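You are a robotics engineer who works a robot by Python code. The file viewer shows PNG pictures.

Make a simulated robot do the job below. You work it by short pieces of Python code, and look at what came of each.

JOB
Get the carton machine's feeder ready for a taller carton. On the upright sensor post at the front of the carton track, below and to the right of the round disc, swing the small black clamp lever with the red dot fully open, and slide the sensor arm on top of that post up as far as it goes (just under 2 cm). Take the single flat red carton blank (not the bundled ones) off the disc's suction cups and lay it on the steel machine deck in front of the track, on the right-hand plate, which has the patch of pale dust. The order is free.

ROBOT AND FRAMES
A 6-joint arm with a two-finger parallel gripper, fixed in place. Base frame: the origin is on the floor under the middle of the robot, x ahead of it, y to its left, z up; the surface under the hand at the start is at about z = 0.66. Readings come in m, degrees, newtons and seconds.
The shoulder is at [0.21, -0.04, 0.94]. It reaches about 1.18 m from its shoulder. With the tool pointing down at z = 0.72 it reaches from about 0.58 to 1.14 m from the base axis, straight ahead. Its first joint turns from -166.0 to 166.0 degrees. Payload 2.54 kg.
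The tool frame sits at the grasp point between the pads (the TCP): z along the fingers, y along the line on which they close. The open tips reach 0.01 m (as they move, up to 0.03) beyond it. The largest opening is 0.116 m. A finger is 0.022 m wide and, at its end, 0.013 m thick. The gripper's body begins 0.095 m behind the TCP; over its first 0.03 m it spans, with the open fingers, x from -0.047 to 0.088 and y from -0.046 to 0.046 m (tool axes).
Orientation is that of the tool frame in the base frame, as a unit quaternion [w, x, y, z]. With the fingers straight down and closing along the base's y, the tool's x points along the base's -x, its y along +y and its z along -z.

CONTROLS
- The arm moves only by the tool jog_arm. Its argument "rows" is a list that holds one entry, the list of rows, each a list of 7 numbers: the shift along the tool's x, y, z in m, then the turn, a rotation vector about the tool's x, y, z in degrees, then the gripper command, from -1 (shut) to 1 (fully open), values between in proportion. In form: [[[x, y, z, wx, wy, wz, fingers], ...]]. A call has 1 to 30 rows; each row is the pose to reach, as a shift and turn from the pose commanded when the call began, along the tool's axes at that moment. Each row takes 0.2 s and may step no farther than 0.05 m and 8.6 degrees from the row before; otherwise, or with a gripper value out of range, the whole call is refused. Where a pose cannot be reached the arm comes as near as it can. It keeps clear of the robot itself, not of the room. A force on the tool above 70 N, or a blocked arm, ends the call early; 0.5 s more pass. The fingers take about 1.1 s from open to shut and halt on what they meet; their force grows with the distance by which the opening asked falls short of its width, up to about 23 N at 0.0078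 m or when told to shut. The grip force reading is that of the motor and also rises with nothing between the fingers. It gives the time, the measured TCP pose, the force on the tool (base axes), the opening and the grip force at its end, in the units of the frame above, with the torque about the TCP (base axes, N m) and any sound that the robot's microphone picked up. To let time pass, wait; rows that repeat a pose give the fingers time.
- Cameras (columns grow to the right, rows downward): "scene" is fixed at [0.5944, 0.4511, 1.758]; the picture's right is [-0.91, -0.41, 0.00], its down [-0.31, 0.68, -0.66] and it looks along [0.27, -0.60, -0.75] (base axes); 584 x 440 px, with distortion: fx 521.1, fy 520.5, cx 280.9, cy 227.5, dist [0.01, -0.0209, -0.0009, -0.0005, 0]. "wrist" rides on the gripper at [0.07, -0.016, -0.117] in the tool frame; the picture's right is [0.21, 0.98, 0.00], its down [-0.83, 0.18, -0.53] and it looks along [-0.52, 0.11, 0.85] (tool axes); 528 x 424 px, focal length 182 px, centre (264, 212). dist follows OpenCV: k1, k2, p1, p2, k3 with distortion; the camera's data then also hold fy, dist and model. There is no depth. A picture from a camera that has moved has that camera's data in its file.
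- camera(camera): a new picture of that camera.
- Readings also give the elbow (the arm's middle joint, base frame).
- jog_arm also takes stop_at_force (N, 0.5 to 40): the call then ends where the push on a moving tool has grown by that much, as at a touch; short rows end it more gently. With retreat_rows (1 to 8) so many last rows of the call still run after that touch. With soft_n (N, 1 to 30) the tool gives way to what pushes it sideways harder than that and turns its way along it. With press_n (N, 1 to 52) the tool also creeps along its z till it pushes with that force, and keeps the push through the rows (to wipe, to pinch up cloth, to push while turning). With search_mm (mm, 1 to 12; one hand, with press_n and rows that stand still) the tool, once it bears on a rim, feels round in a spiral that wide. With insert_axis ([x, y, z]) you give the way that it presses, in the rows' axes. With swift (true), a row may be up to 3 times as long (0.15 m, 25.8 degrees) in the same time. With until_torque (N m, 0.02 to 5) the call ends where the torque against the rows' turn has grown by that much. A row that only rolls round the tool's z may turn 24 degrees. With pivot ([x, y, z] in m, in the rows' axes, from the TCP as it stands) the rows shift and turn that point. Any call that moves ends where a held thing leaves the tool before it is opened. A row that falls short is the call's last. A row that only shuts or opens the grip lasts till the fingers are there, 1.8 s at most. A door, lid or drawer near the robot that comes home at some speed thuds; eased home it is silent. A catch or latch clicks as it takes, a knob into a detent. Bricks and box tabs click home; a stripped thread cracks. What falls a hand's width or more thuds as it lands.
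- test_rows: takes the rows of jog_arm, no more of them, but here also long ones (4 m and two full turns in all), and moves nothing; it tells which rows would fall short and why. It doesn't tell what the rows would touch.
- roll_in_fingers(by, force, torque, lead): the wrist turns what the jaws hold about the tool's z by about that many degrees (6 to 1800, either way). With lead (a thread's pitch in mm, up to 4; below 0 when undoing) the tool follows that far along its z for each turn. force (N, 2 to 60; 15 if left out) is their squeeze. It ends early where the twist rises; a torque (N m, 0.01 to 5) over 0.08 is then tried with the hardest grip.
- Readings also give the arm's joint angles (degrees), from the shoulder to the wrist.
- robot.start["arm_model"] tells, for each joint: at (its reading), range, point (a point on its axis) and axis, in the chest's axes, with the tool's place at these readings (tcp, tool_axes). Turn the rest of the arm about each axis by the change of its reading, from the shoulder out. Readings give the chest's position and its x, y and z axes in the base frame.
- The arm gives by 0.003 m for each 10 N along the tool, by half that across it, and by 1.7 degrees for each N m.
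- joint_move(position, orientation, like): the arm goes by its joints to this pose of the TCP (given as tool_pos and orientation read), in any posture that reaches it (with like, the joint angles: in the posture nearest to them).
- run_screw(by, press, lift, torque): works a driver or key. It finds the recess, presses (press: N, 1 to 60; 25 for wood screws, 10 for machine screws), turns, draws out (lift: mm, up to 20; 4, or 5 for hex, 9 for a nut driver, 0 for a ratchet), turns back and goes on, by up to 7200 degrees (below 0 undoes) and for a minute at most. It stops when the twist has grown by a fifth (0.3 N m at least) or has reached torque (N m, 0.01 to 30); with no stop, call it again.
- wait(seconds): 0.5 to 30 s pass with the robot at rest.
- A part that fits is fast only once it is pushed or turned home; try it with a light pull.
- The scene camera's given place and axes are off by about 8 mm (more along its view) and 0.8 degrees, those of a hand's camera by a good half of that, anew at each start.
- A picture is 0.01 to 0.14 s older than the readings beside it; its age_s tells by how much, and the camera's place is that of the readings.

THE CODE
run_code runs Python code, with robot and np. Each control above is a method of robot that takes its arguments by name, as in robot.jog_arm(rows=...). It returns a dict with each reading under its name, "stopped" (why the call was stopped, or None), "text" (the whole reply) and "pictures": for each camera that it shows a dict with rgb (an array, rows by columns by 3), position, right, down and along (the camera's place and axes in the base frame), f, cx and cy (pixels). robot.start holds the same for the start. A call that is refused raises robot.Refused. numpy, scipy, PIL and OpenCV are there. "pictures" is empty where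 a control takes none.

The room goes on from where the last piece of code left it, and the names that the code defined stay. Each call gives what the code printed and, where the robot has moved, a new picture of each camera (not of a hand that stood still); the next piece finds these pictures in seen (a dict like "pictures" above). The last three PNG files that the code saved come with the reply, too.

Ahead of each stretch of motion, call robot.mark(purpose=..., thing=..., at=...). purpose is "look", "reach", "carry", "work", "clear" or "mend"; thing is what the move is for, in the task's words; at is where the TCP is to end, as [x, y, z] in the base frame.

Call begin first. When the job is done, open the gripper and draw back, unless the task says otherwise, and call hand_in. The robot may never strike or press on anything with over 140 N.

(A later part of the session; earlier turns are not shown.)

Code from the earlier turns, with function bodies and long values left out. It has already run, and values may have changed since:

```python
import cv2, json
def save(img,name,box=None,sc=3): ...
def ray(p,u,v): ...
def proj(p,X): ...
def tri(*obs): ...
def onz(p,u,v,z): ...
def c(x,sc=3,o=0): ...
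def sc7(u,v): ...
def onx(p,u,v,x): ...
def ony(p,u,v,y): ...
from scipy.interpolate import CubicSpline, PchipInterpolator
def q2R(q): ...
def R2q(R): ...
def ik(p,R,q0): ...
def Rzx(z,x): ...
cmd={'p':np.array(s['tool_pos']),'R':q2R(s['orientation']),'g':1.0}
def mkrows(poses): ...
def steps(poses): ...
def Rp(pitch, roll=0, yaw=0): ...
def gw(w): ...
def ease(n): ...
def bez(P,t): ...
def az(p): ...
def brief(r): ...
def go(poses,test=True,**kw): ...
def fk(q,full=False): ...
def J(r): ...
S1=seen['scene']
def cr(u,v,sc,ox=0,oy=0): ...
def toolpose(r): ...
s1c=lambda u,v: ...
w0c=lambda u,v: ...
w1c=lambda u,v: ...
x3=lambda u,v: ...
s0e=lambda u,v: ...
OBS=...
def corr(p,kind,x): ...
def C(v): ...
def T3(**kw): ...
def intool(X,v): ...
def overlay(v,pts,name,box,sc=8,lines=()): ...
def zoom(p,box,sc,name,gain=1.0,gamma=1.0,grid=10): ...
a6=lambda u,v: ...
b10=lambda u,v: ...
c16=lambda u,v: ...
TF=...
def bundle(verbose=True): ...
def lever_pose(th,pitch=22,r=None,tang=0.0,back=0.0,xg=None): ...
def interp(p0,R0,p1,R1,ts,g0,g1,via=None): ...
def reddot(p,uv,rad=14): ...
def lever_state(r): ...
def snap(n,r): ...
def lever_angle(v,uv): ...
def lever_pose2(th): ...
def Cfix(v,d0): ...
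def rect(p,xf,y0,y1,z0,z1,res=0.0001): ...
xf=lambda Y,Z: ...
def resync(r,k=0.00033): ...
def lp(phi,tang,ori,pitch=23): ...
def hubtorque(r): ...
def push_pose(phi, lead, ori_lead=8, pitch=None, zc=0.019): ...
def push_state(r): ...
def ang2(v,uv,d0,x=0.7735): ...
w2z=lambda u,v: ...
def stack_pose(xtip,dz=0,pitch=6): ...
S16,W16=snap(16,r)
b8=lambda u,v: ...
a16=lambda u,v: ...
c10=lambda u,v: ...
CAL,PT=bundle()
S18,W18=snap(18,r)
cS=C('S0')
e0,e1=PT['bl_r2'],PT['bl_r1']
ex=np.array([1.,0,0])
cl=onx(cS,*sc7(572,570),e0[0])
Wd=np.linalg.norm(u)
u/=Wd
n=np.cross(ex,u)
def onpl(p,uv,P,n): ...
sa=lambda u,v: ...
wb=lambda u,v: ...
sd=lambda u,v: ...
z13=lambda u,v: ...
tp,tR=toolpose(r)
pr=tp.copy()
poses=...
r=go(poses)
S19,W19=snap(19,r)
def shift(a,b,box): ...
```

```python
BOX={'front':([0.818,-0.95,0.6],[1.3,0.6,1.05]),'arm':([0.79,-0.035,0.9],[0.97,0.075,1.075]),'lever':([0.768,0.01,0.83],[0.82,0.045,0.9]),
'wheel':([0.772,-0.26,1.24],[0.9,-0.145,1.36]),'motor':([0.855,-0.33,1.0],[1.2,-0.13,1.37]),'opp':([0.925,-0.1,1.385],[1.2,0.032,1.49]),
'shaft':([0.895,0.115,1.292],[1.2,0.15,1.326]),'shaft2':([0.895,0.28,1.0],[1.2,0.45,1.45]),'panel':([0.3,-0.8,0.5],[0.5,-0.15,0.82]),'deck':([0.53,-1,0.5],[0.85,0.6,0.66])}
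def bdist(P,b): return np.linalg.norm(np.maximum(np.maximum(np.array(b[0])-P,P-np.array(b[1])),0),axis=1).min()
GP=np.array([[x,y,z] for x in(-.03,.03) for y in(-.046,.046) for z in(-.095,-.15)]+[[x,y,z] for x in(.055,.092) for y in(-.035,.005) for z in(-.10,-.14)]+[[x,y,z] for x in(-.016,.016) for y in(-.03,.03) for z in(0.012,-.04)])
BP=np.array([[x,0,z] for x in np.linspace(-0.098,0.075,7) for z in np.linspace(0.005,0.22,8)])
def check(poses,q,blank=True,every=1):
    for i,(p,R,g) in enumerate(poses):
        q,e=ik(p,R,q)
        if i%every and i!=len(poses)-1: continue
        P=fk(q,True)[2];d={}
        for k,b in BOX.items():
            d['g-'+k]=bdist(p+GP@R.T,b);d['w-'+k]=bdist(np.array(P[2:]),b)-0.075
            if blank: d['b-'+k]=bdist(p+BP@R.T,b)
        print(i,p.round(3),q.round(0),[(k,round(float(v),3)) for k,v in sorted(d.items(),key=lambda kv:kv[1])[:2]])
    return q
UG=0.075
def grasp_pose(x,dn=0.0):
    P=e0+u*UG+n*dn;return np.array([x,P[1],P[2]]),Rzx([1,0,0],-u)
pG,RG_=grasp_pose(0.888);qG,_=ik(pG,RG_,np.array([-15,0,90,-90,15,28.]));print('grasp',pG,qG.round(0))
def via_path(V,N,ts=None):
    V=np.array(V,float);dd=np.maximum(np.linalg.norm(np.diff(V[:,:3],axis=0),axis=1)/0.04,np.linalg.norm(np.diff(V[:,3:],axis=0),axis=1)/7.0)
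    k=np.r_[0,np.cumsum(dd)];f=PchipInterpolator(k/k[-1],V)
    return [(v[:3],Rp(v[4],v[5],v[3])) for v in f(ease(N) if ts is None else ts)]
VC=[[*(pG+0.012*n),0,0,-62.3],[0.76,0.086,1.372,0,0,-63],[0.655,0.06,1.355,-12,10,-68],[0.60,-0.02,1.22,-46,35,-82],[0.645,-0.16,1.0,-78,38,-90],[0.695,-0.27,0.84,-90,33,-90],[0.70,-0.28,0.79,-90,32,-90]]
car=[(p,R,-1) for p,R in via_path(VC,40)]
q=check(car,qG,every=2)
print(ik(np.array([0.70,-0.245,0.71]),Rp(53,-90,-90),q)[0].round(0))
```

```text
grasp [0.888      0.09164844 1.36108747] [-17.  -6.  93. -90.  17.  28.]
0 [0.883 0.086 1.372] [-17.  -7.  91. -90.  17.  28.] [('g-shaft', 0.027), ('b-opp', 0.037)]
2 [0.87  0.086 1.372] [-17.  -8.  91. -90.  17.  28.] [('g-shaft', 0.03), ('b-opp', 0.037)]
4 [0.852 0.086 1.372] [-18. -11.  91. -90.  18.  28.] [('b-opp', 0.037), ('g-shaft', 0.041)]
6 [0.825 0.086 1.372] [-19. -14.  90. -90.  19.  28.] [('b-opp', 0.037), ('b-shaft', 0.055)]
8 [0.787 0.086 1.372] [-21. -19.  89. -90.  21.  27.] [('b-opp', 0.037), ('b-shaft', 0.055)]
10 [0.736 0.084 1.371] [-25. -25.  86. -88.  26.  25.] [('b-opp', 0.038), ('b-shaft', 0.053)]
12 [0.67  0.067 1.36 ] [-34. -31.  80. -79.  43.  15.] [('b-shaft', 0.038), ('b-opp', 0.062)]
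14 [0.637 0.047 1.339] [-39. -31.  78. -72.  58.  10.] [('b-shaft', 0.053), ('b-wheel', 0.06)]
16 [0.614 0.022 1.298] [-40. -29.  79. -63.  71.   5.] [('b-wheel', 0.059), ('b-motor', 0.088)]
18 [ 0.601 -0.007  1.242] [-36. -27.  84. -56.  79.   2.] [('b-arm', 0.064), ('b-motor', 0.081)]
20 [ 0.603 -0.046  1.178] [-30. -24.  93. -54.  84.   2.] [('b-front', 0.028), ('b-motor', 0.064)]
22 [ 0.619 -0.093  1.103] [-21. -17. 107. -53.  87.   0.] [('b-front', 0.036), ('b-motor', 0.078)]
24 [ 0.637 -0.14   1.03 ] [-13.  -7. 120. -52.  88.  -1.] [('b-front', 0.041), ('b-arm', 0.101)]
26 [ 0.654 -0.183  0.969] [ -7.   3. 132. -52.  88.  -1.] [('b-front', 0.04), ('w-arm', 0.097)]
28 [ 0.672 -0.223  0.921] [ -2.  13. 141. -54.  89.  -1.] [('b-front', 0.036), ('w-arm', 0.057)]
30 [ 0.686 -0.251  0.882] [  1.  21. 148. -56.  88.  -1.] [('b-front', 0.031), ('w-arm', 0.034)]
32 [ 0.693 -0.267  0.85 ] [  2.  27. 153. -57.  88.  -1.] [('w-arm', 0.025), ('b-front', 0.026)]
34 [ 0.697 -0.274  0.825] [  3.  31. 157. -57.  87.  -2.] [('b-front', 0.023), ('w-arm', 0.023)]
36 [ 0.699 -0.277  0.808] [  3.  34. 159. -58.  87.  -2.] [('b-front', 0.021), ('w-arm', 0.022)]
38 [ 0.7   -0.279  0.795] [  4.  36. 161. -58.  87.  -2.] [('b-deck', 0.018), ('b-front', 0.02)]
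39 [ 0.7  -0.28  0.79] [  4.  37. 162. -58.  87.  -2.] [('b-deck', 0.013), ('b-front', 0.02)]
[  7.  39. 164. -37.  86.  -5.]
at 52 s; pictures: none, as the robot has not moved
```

```python
UG=0.08
pP,RP=grasp_pose(0.835);p0=cmd['p'].copy()
poses=[];N=26
tt=np.arange(1,N+1)/N;ts=tt-np.sin(2*np.pi*tt)/(2*np.pi)*0.4
for t in ts:
    p=bez([p0,p0+[-0.01,0,0.10],pP+[-0.08,0,0.0],pP],t)
    pitch=6*(1-t)+7*np.sin(np.pi*t);yaw=2*(1-t)
    poses.append((p,Rp(pitch,90-(90+62.3)*t,yaw),gw(0.042-0.012*t)))
poses[-1]=(pP,RP,gw(0.03))
print(steps(poses));check(poses,J(r),blank=False,every=3)
robot.mark(purpose='reach',thing='flat red carton blank',at=pP.tolist())
r=go(poses)
print('offset',(np.array(r['tool_pos'])-cmd['p']).round(4))
S20,W20=snap(20,r)
zoom(W20,(150,0,400,330),4,'b.png',1.2,0.8,grid=20)
zoom(S20,(0,60,320,280),5,'c.png',1.1,0.8,grid=20)
```

```text
[0.024 8.171]
0 [ 0.759 -0.021  1.054] [ -2.  -7. 140.  -1.   6.  87.] [('g-arm', 0.017), ('g-front', 0.05)]
3 [ 0.757 -0.018  1.081] [ -3. -12. 132.  -7.   8.  82.] [('g-arm', 0.024), ('g-front', 0.052)]
6 [ 0.756 -0.008  1.121] [ -5. -18. 121. -19.   9.  78.] [('g-arm', 0.029), ('g-front', 0.066)]
9 [0.757 0.011 1.177] [ -8. -22. 110. -35.  12.  74.] [('g-arm', 0.074), ('g-front', 0.109)]
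12 [0.764 0.037 1.243] [-13. -23.  99. -51.  16.  66.] [('g-shaft', 0.13), ('g-arm', 0.144)]
15 [0.777 0.064 1.301] [-18. -21.  93. -64.  19.  55.] [('g-shaft', 0.107), ('g-opp', 0.148)]
18 [0.795 0.083 1.339] [-20. -18.  90. -74.  20.  44.] [('g-shaft', 0.089), ('g-opp', 0.122)]
21 [0.813 0.093 1.357] [-20. -15.  90. -82.  20.  36.] [('g-shaft', 0.073), ('g-opp', 0.105)]
24 [0.83  0.096 1.363] [-20. -13.  91. -88.  20.  30.] [('g-shaft', 0.057), ('g-opp', 0.09)]
25 [0.835 0.096 1.363] [-20. -12.  92. -90.  20.  28.] [('g-shaft', 0.051), ('g-opp', 0.086)]
{'stopped': None, 'time_s': 57.8, 'tool_pos': [0.8328, 0.0943, 1.3649], 'orientation': [0.608, -0.361, 0.604, -0.367], 'ft_force': [-0.2, 0.0, -0.4], 'wrist_torque': [0.01, 0.03, 0.02], 'gripper_width': 0.0305, 'finger_force': 0.1, 'joint angles': [-19.7, -12.1, 0.0, 91.7, -91.6, 20.0, 29.4], 'elbow': [0.1226, -0.0706, 1.3747], "joints allow a turn about the tool's z of": [140.0, -200.0]}
offset [-0.0022 -0.0018  0.0015]
at 58 s; pictures: scene, wrist, b.png, c.png
```

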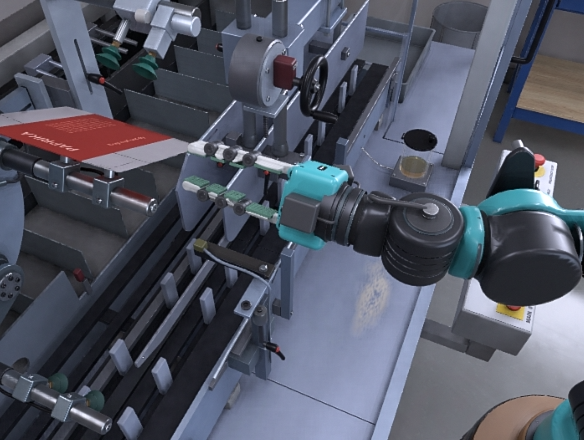

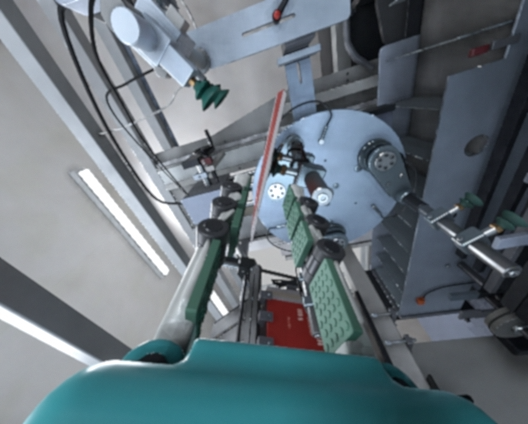

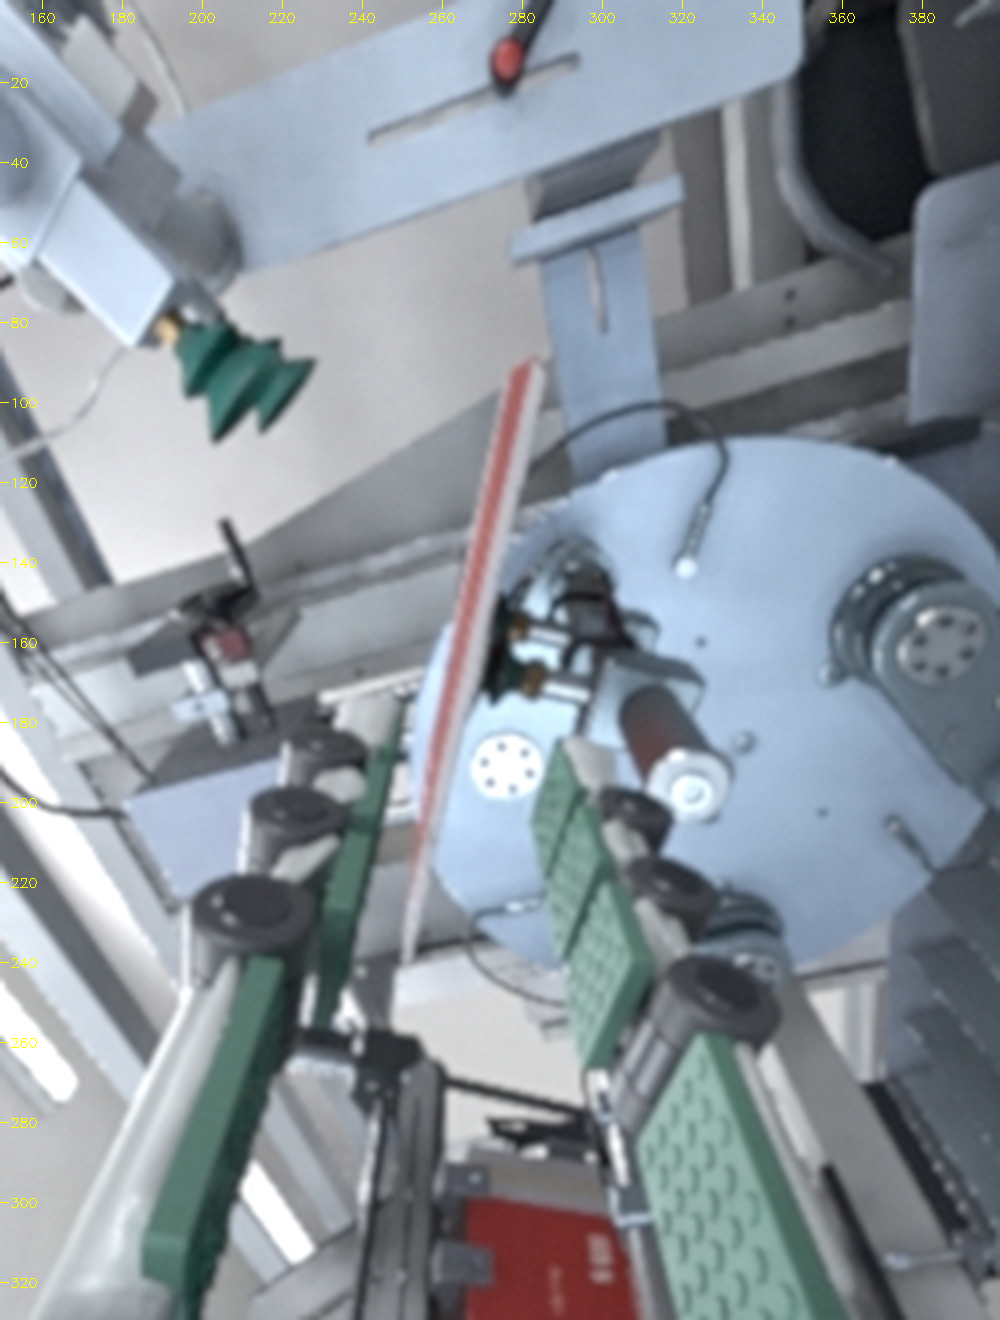

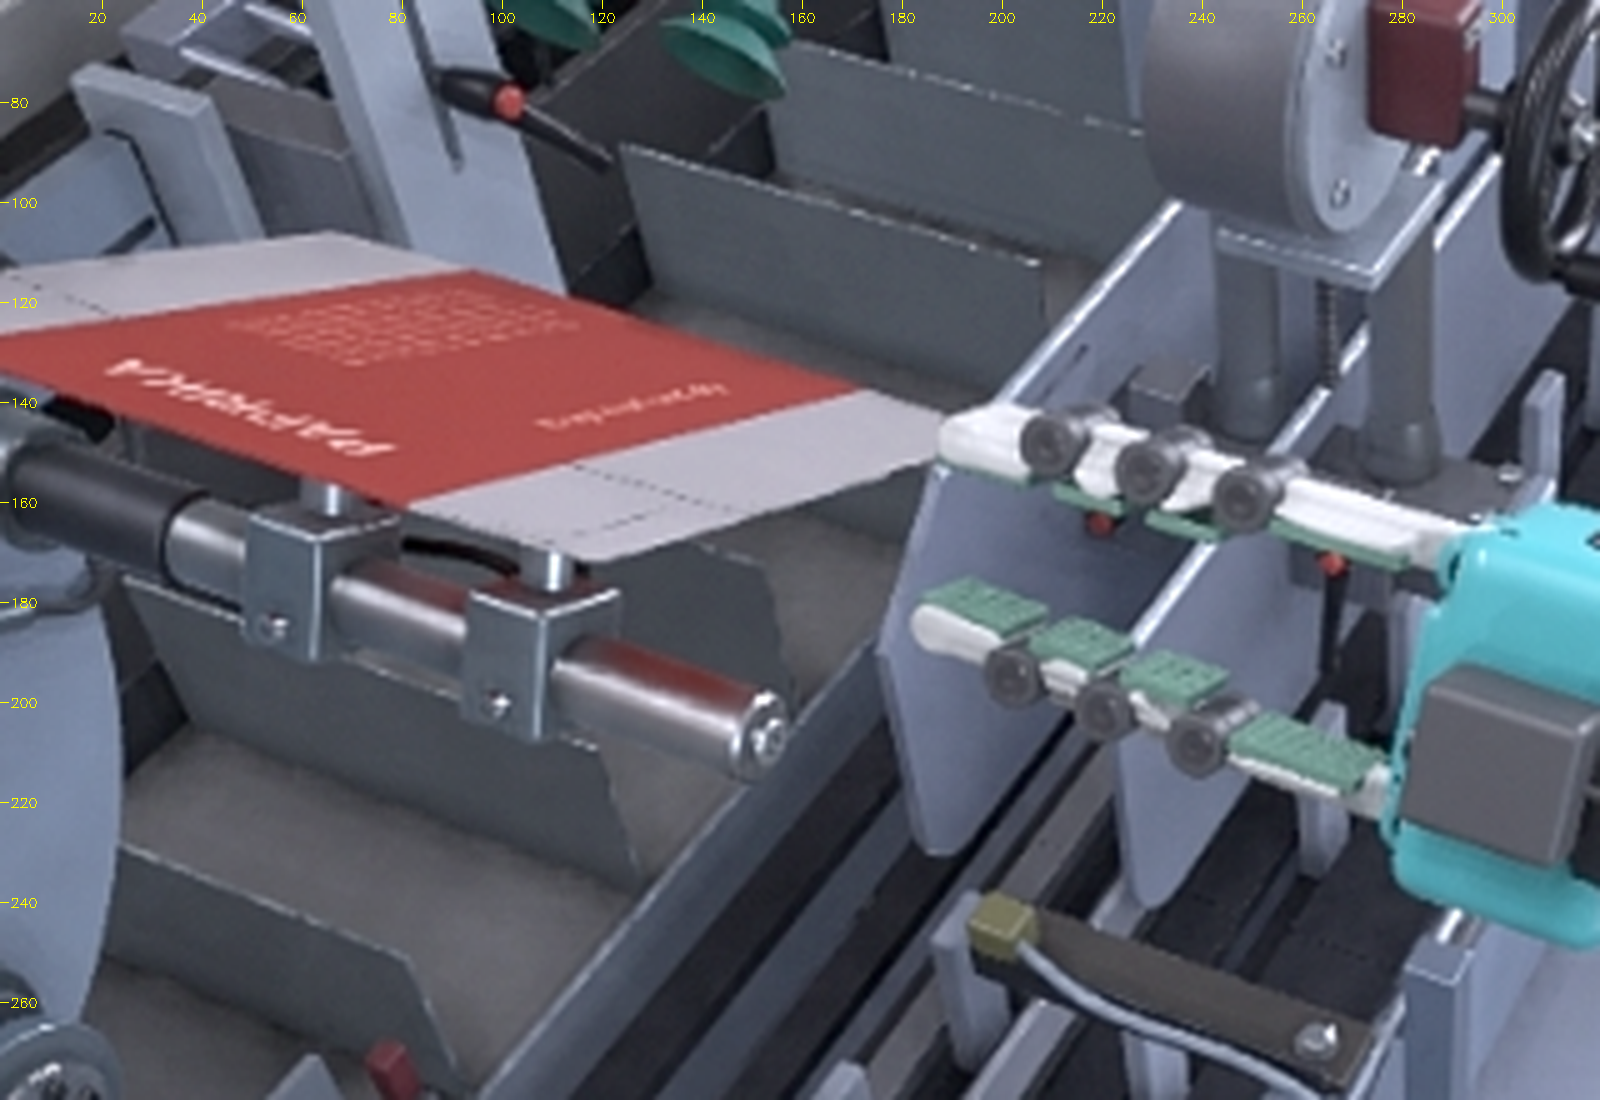

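```python
b4=lambda u,v:cr(u,v,4,150,0);c5=lambda u,v:cr(u,v,5,0,60)
OBS['dot3']['W20']=reddot(W20,(276,15),8)
OBS['bl_B']={'S0':sc7(1392,470),'W20':b4(546,368)};OBS['bl_C']={'S0':sc7(822,652),'W20':b4(410,965)}
OBS['shaft']={'S0':sc7(1075,890),'W20':b4(692,792)};OBS['shaft2']={'S0':x3(320,1278),'W13':z13(1358,527),'W20':(513,272)}
OBS['flange']['W20']=b4(938,645)
TF['c_tip'][2].extend([('S20',-1,1,c5(922,598)),('S20',1,1,c5(963,578)),('W20',1,1,b4(560,742)),('W20',-1,1,b4(533,825))])
CAL,PT=bundle(False);print(CAL.round(4))
for k in('bl_B','bl_C','bl_far','bl_r1','bl_r2','shaft'): print(k,PT[k].round(4),intool(PT[k],'W20'))
tp,tR=toolpose(r)
pts=[tp+tR@np.array([x,y,0.03]) for x in(-.011,.011) for y in(-.015,.015)]
ln=[(tp+tR@np.array([-0.09,0,0.061]),tp+tR@np.array([0.08,0,0.061])),(PT['bl_B'],PT['bl_C'])]
overlay('W20',pts,'b.png',(220,80,340,260),8,ln)
zoom(W20,(220,80,340,260),8,'a.png',1.1,0.9)
```

```text
[ 0.0089  0.0085 -0.0233  0.0031 -0.0014 -0.0036 -0.0022  0.0017  0.0056
  0.0049 -0.0052 -0.0017]
bl_B [0.894  0.0306 1.3315] [0.072  0.0002 0.0611]
bl_C [0.8965 0.1738 1.4047] [-0.0888  0.0029  0.0638]
bl_far [1.1091 0.032  1.3326] [0.0703 0.0021 0.2763]
bl_r1 [1.065  0.0267 1.3293] [0.0765 0.0021 0.2321]
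bl_r2 [0.9368 0.0258 1.3282] [0.0778 0.0012 0.104 ]
shaft [0.8979 0.1348 1.3137] [-0.0117  0.0649  0.0645]
at 58 s; pictures: b.png, a.png
```

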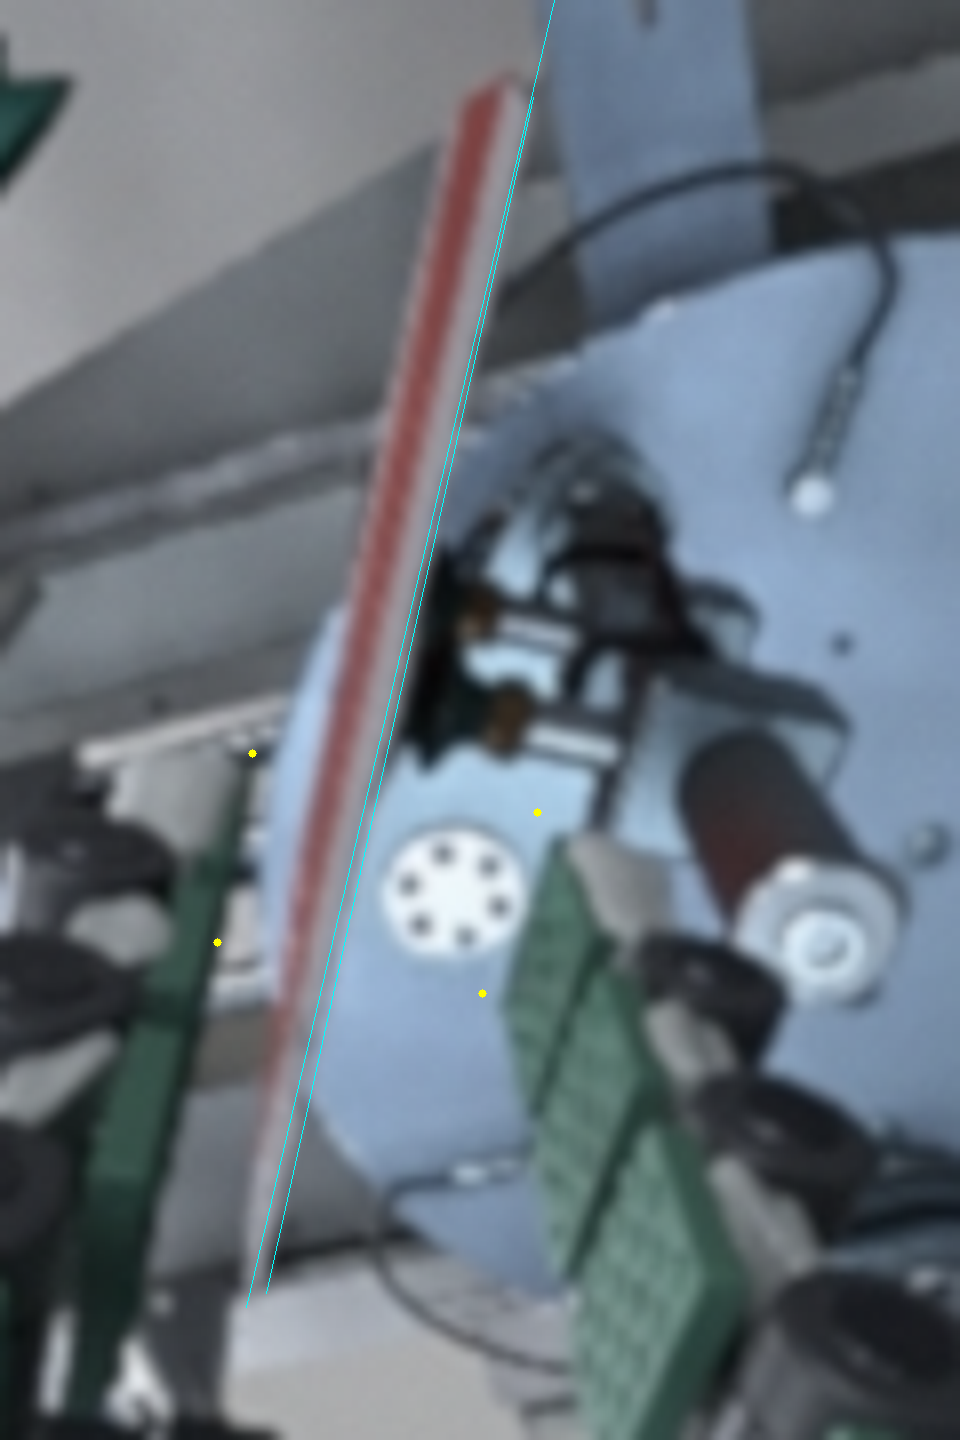

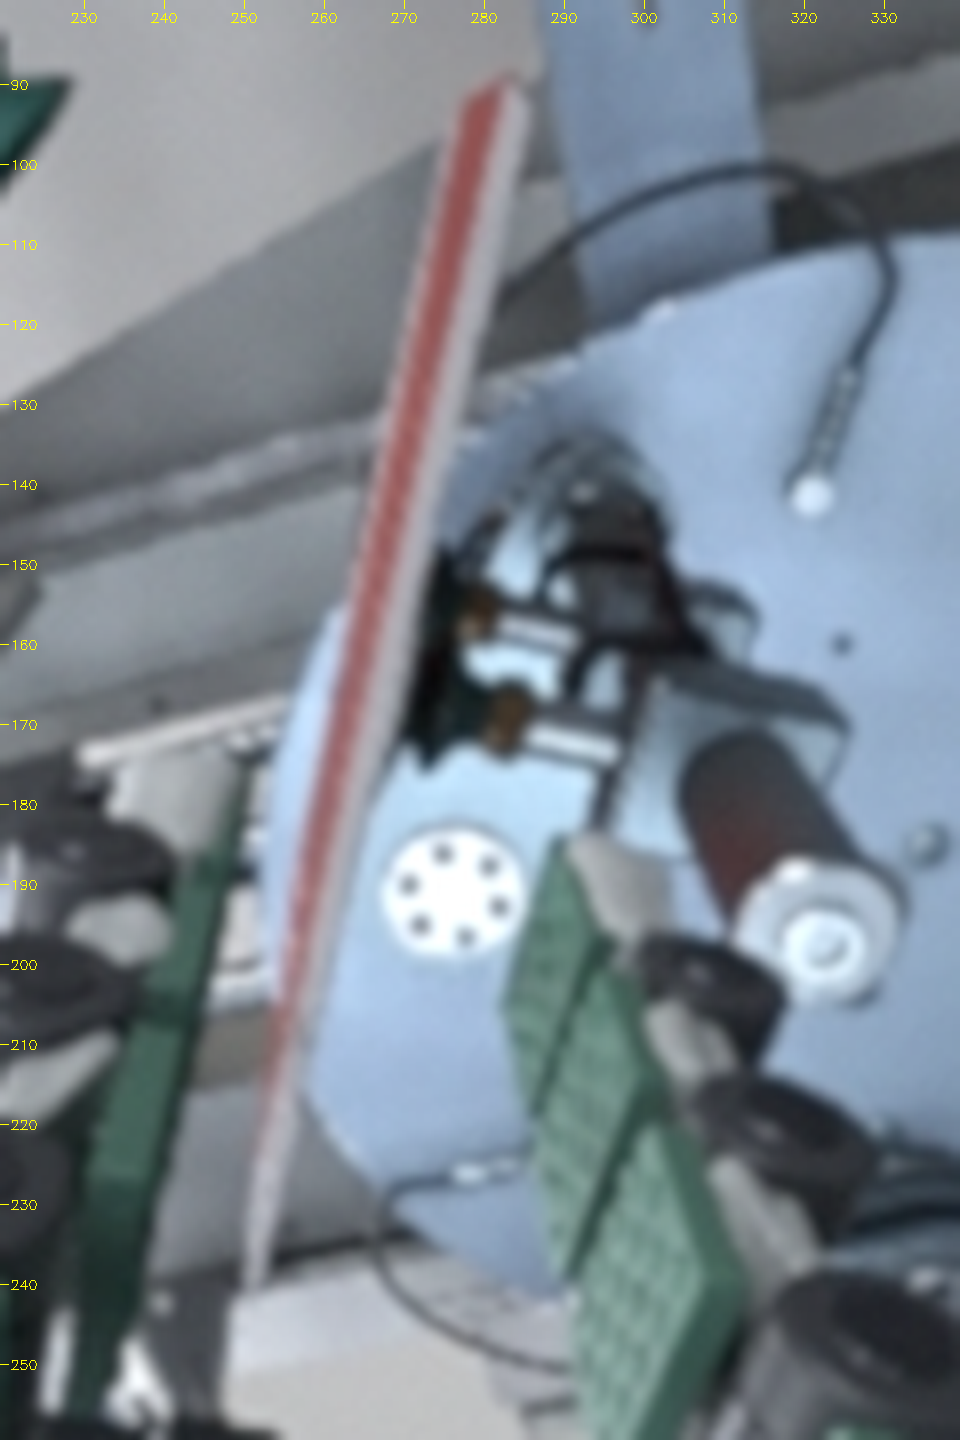

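```python
pG=cmd['p'].copy();pG[0]=0.8905
poses=interp(cmd['p'],cmd['R'],pG,cmd['R'],ease(7),gw(0.03),gw(0.016))
robot.mark(purpose='reach',thing='flat red carton blank',at=pG.tolist())
r=go(poses)
print('offset',(np.array(r['tool_pos'])-cmd['p']).round(4))
S21,W21=snap(21,r)
for k in('bl_B','bl_C','bl_far','bl_r2'): print(k,intool(PT[k],'W21'))
zoom(W21,(220,100,340,280),8,'a.png',1.1,0.9)
zoom(S21,(0,60,320,280),5,'c.png',1.1,0.8,grid=20)
```

```text
{'stopped': None, 'time_s': 59.7, 'tool_pos': [0.8902, 0.0931, 1.3666], 'orientation': [0.607, -0.363, 0.603, -0.37], 'ft_force': [0.2, 0.3, -0.6], 'wrist_torque': [0.0, 0.03, -0.02], 'gripper_width': 0.0173, 'finger_force': 0.1, 'joint angles': [-17.2, -5.1, 0.0, 92.7, -91.8, 17.4, 29.3], 'elbow': [0.1732, -0.0503, 1.3824], "joints allow a turn about the tool's z of": [140.0, -200.0]}
offset [-0.0003 -0.003   0.0032]
bl_B [0.0717 0.0022 0.0038]
bl_C [-0.0892  0.0037  0.0063]
bl_far [0.0699 0.0044 0.2189]
bl_r2 [0.0774 0.0034 0.0466]
at 60 s; pictures: scene, wrist, a.png, c.png
```

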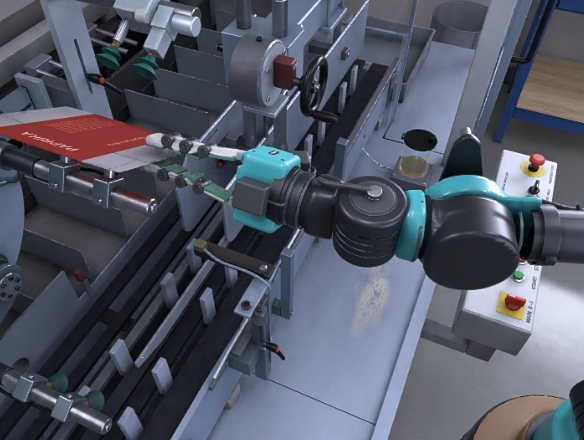

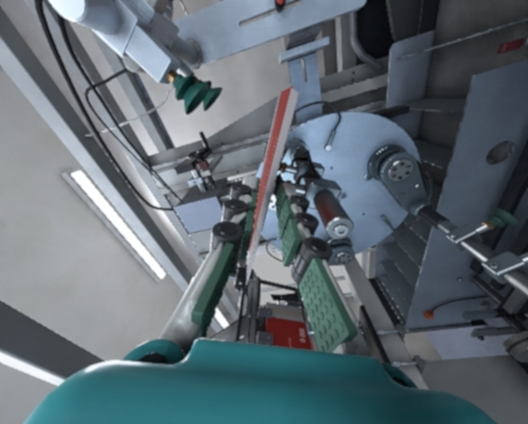

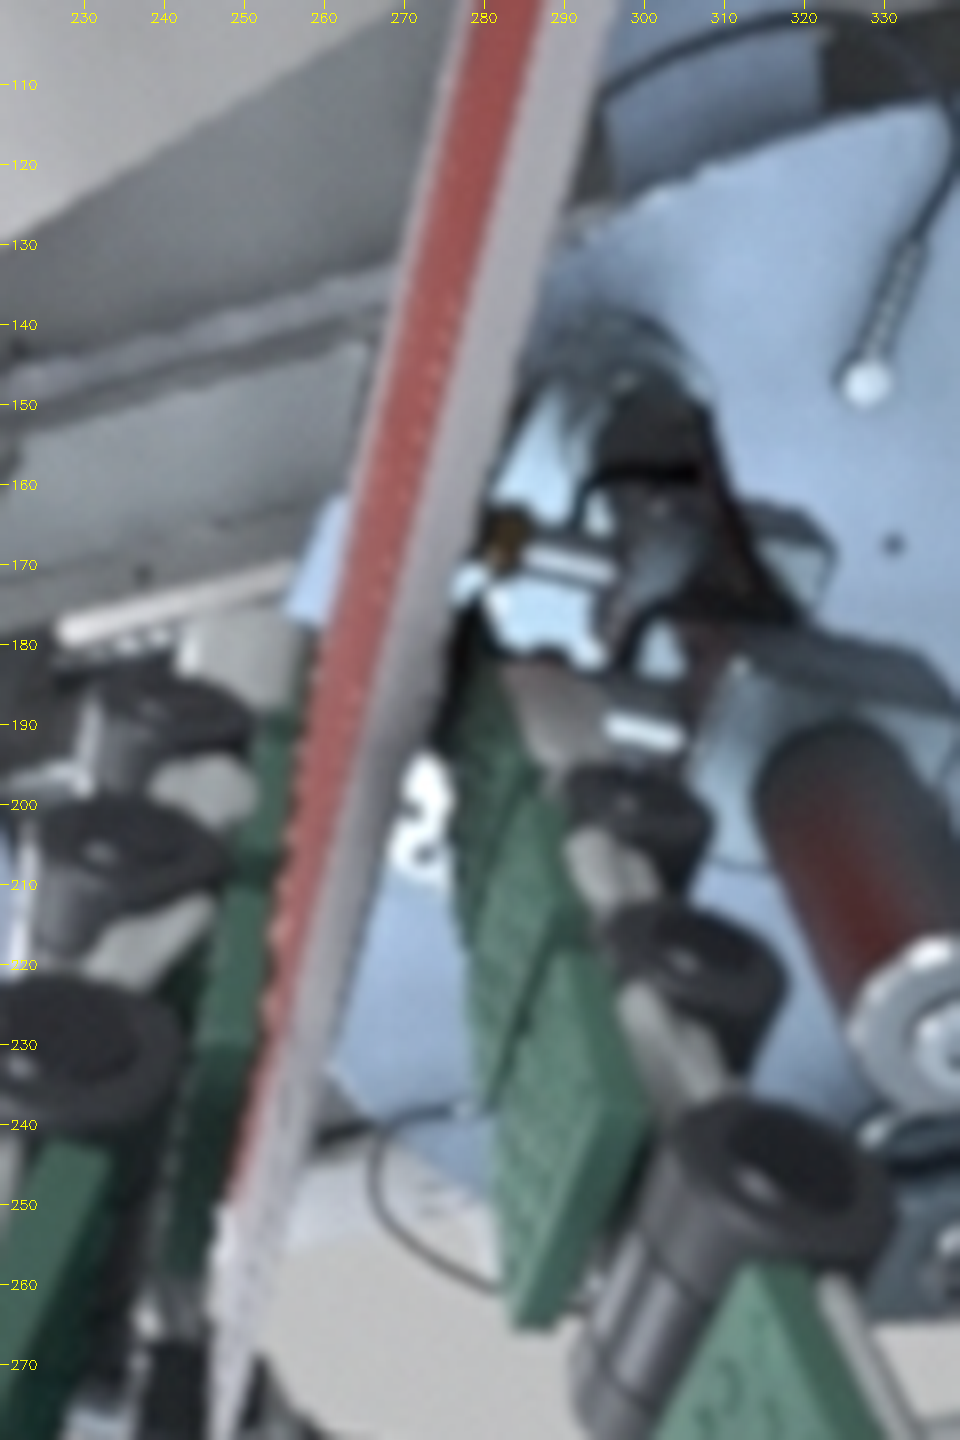

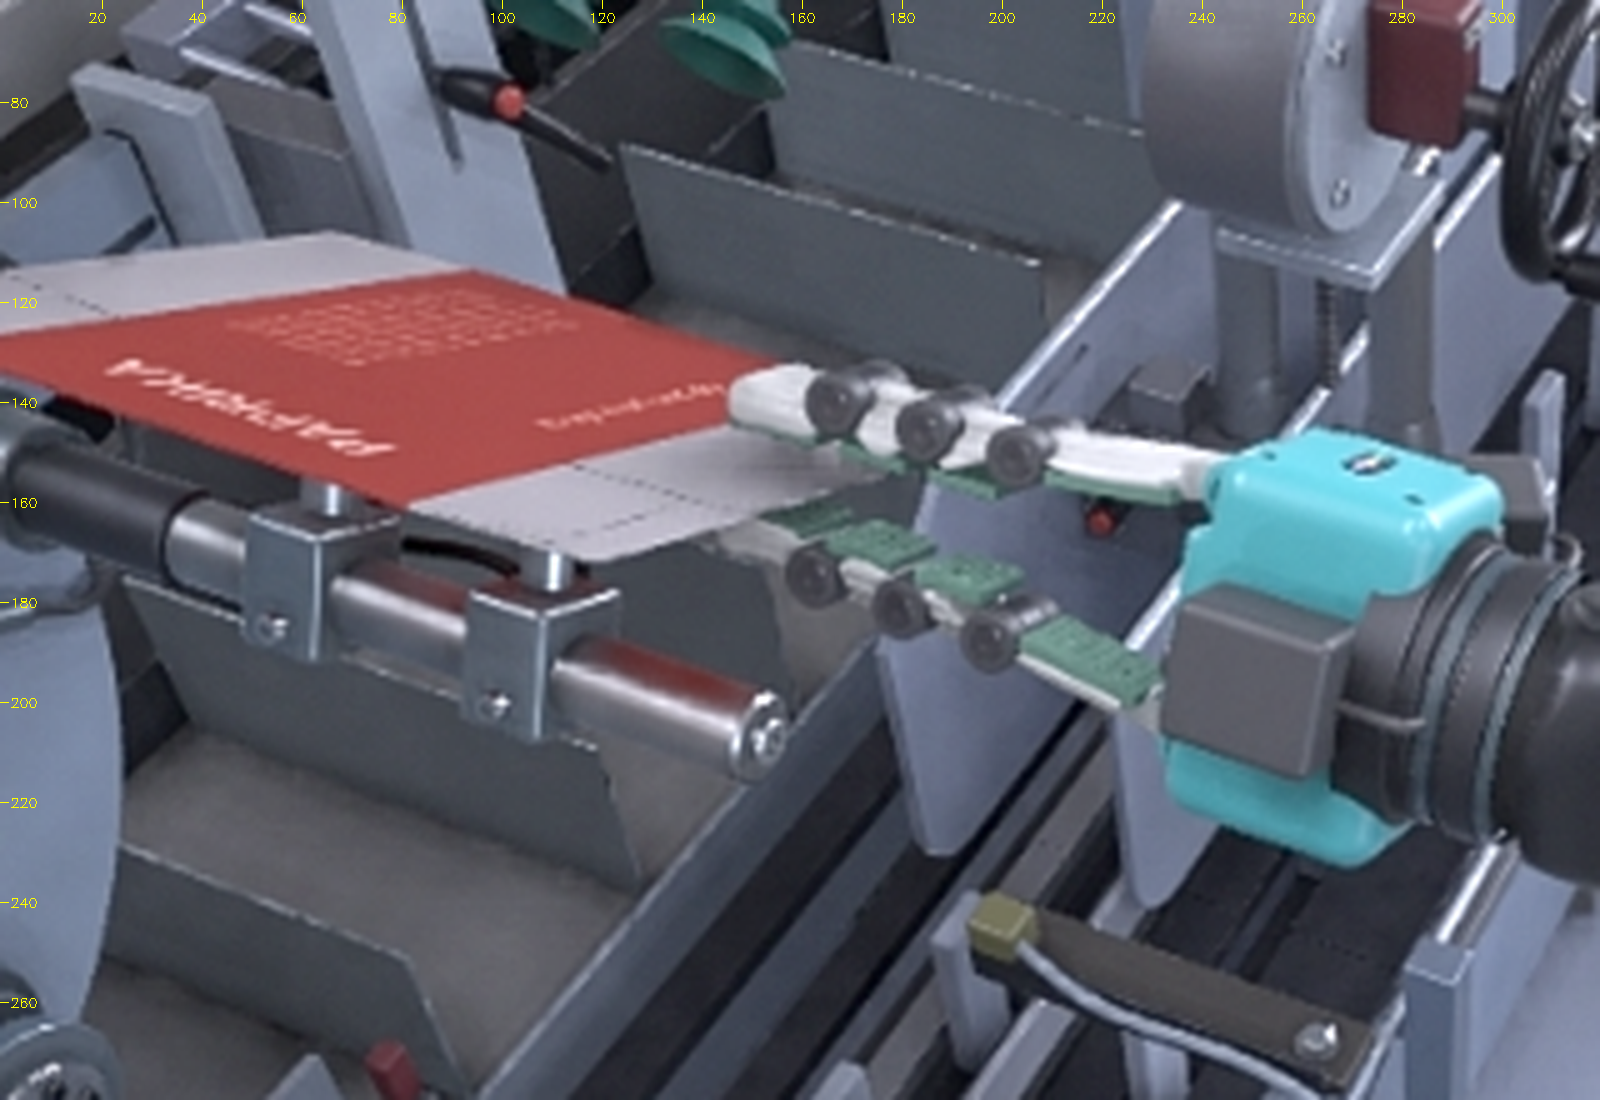

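```python
R_=cmd['R'].copy();nn=-R_[:,1];p_=cmd['p'].copy()
robot.mark(purpose='reach',thing='flat red carton blank',at=p_.tolist())
r=go([(p_,R_,-1),(p_,R_,-1)])
robot.mark(purpose='carry',thing='flat red carton blank',at=(p_+0.012*nn+[-0.004,0,0]).tolist())
r=go([(p_+nn*d+[x,0,0],R_,-1) for d,x in ((0.002,0),(0.005,0),(0.009,-0.001),(0.012,-0.004))],stop_at_force=12)
S22,W22=snap(22,r)
zoom(W22,(220,60,350,280),6,'a.png',1.1,0.9)
zoom(S22,(0,60,320,280),5,'c.png',1.1,0.8,grid=20)
```

```text
{'stopped': None, 'time_s': 60.6, 'tool_pos': [0.8901, 0.0944, 1.3653], 'orientation': [0.606, -0.364, 0.603, -0.369], 'ft_force': [0.4, -0.2, 0.4], 'mean force': [0.07, -0.23, 0.12], 'wrist_torque': [-0.01, -0.02, 0.0], 'gripper_width': 0.0011, 'finger_force': 18.5, 'joint angles': [-17.2, -5.1, 0.0, 92.8, -91.7, 17.4, 29.2], 'elbow': [0.1732, -0.0503, 1.3824], "joints allow a turn about the tool's z of": [140.0, -200.0]}
{'stopped': None, 'time_s': 62.1, 'tool_pos': [0.8855, 0.0906, 1.3758], 'orientation': [0.606, -0.364, 0.603, -0.37], 'ft_force': [-0.1, -0.5, -0.4], 'wrist_torque': [-0.04, 0.0, -0.01], 'gripper_width': 0.0011, 'finger_force': 18.5, 'joint angles': [-16.9, -5.9, 0.0, 91.2, -91.7, 17.1, 29.1], 'elbow': [0.167, -0.054, 1.3805], "joints allow a turn about the tool's z of": [140.0, -200.0]}
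at 62 s; pictures: scene, wrist, a.png, c.png
```

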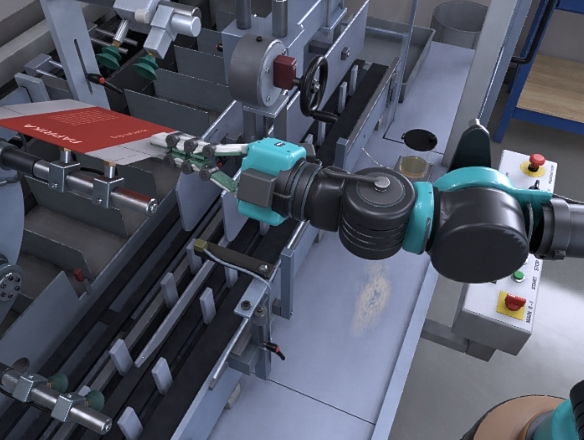

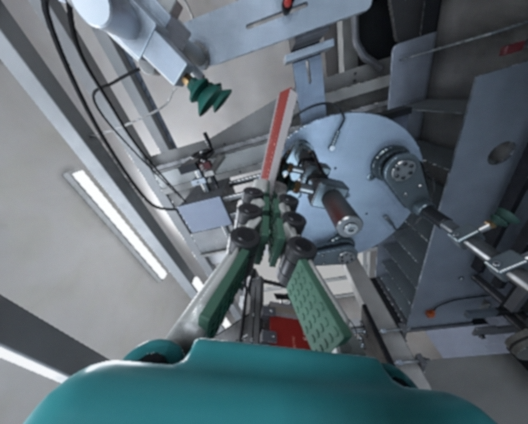

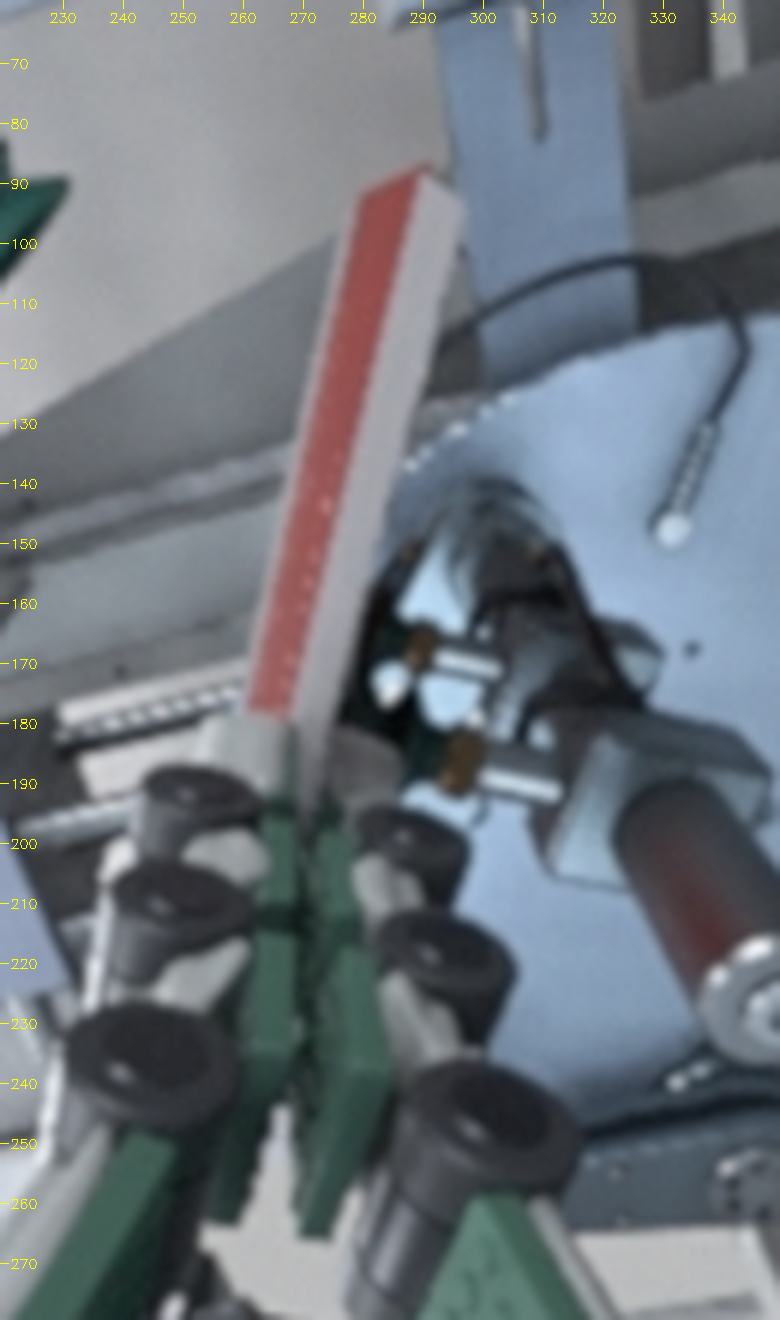

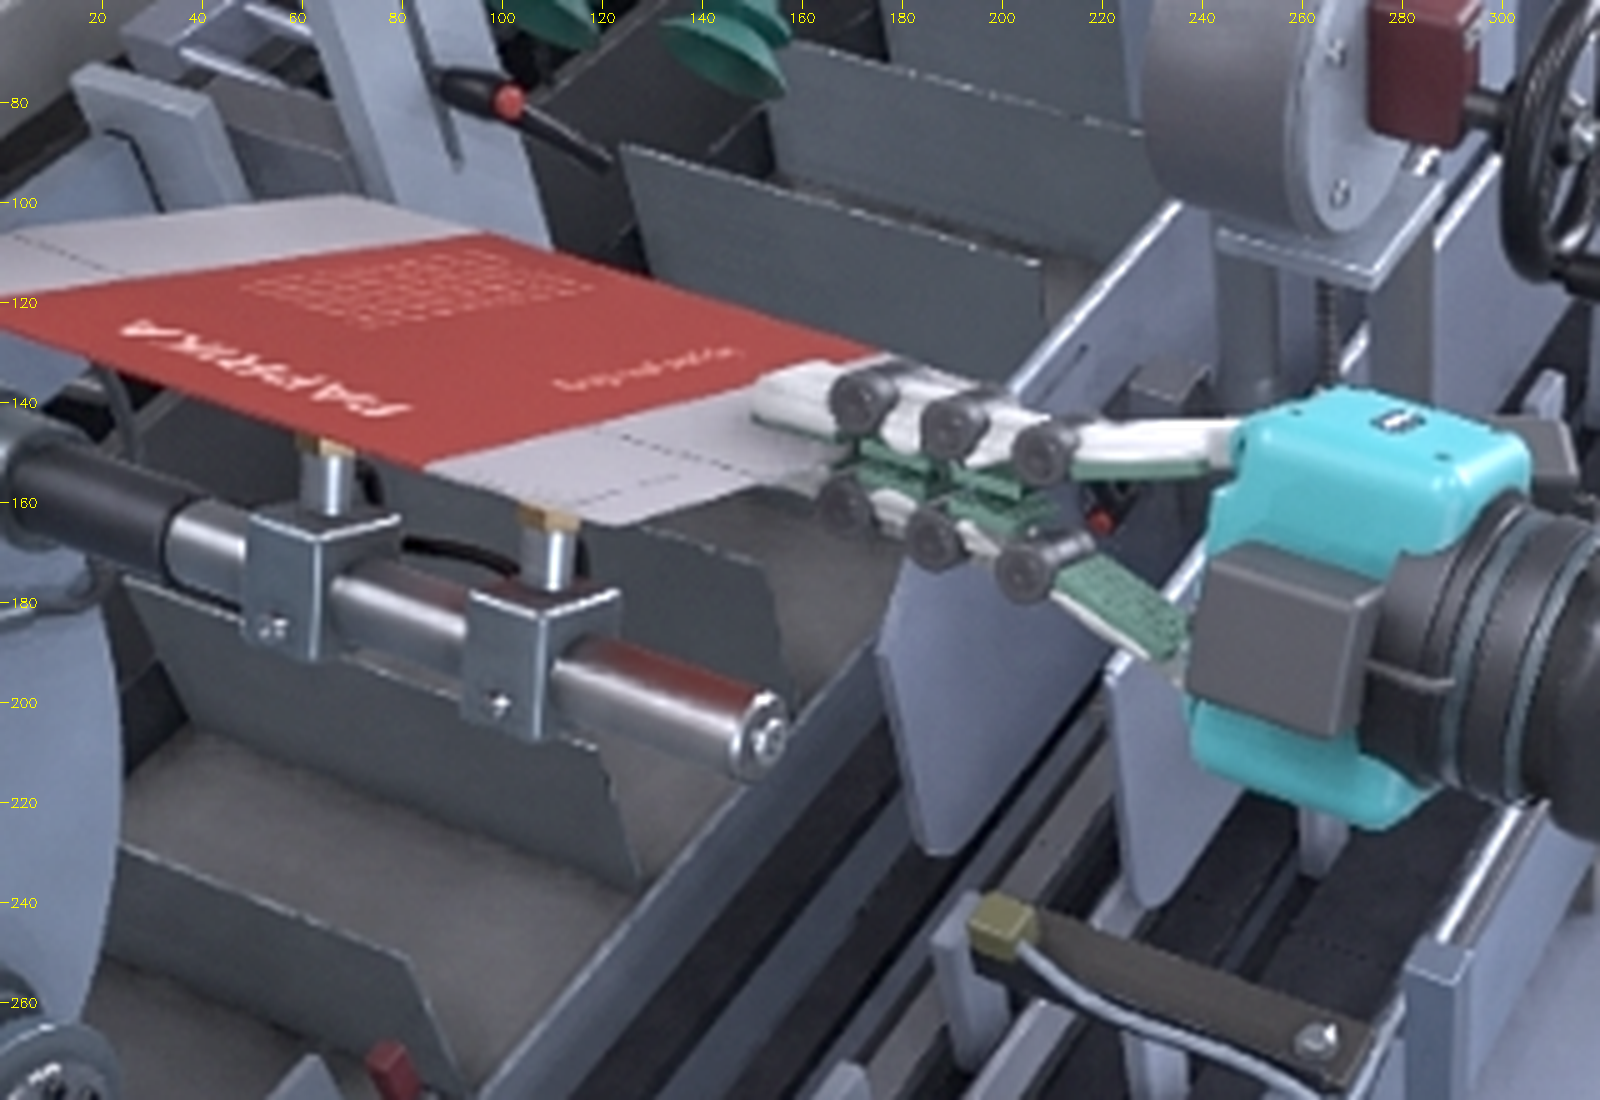

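```python
BP=np.array([[x,0,z] for x in np.linspace(-0.094,0.079,7) for z in np.linspace(0.005,0.22,8)])
p_=cmd['p'].copy()
VC=[[*p_,0,0,-62.3],[0.76,p_[1],p_[2],0,0,-63],[0.65,0.065,1.36,-12,10,-68],[0.59,-0.02,1.22,-47,35,-82],[0.632,-0.16,1.0,-79,38,-90],[0.682,-0.265,0.845,-90,33,-90],[0.688,-0.28,0.796,-90,32,-90]]
tt=np.arange(1,31)/30;ts=tt-np.sin(2*np.pi*tt)/(2*np.pi)*0.45
ts=np.interp(tt,np.linspace(0,1,301),np.cumsum(np.r_[0,np.clip(np.minimum(np.linspace(0,1,300)/0.12,(1-np.linspace(0,1,300))/0.15),0.05,1)]));ts/=ts[-1]
car=[(p,R,-1) for p,R in via_path(VC,30,ts)]
print(steps(car));q=check(car,J(r),every=2)
robot.mark(purpose='carry',thing='flat red carton blank',at=[0.688,-0.28,0.78])
r=go(car)
print('offset',(np.array(r['tool_pos'])-cmd['p']).round(4))
S23,W23=snap(23,r)
zoom(S23,(260,150,500,420),5,'c.png',1.1,0.9,grid=20)
zoom(W23,(0,0,528,424),3,'a.png',1.1,0.9,grid=50)
```

```text
[0.044 6.947]
0 [0.881 0.09  1.374] [-17.  -7.  91. -90.  17.  28.] [('g-shaft', 0.028), ('b-opp', 0.037)]
2 [0.838 0.09  1.374] [-19. -12.  90. -90.  19.  28.] [('b-opp', 0.037), ('g-shaft', 0.053)]
4 [0.763 0.09  1.374] [-23. -21.  87. -90.  23.  27.] [('b-opp', 0.036), ('b-shaft', 0.054)]
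6 [0.678 0.076 1.367] [-33. -30.  80. -81.  40.  17.] [('b-shaft', 0.046), ('b-opp', 0.053)]
8 [0.635 0.055 1.35 ] [-40. -31.  77. -74.  58.  11.] [('b-shaft', 0.046), ('b-wheel', 0.069)]
10 [0.61  0.031 1.313] [-42. -30.  78. -65.  71.   7.] [('b-wheel', 0.046), ('b-motor', 0.092)]
12 [0.594 0.005 1.263] [-39. -28.  81. -58.  79.   4.] [('b-arm', 0.089), ('b-motor', 0.094)]
14 [ 0.59  -0.026  1.21 ] [-34. -26.  88. -55.  84.   3.] [('b-front', 0.056), ('b-arm', 0.067)]
16 [ 0.598 -0.064  1.15 ] [-27. -23.  98. -53.  87.   2.] [('b-front', 0.048), ('b-motor', 0.085)]
18 [ 0.612 -0.107  1.082] [-19. -15. 110. -52.  89.   1.] [('b-front', 0.056), ('b-arm', 0.099)]
20 [ 0.629 -0.151  1.013] [-12.  -6. 123. -52.  90.  -0.] [('b-front', 0.06), ('b-panel', 0.106)]
22 [ 0.648 -0.196  0.951] [ -6.   5. 136. -53.  89.  -0.] [('b-front', 0.058), ('b-panel', 0.087)]
24 [ 0.67  -0.241  0.891] [ -0.  18. 147. -55.  89.  -1.] [('w-arm', 0.049), ('b-front', 0.05)]
26 [ 0.684 -0.27   0.833] [  3.  29. 157. -57.  88.  -1.] [('w-arm', 0.034), ('b-front', 0.04)]
28 [ 0.688 -0.279  0.8  ] [  4.  35. 162. -58.  87.  -2.] [('b-deck', 0.023), ('w-arm', 0.033)]
29 [ 0.688 -0.28   0.796] [  4.  35. 162. -58.  87.  -2.] [('b-deck', 0.019), ('w-arm', 0.033)]
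{'stopped': None, 'time_s': 68.3, 'tool_pos': [0.6896, -0.2799, 0.7965], 'orientation': [0.002, 0.008, 0.877, -0.481], 'ft_force': [0.4, 0.1, -0.3], 'wrist_torque': [0.02, 0.03, -0.01], 'gripper_width': 0.0011, 'finger_force': 19.0, 'joint angles': [3.9, 35.3, 0.0, 161.8, -57.6, 86.9, -1.1], 'elbow': [0.4663, -0.0569, 1.305], "joints allow a turn about the tool's z of": [170.0, -170.0]}
offset [0.0016 0.0001 0.0005]
at 68 s; pictures: scene, wrist, c.png, a.png
```

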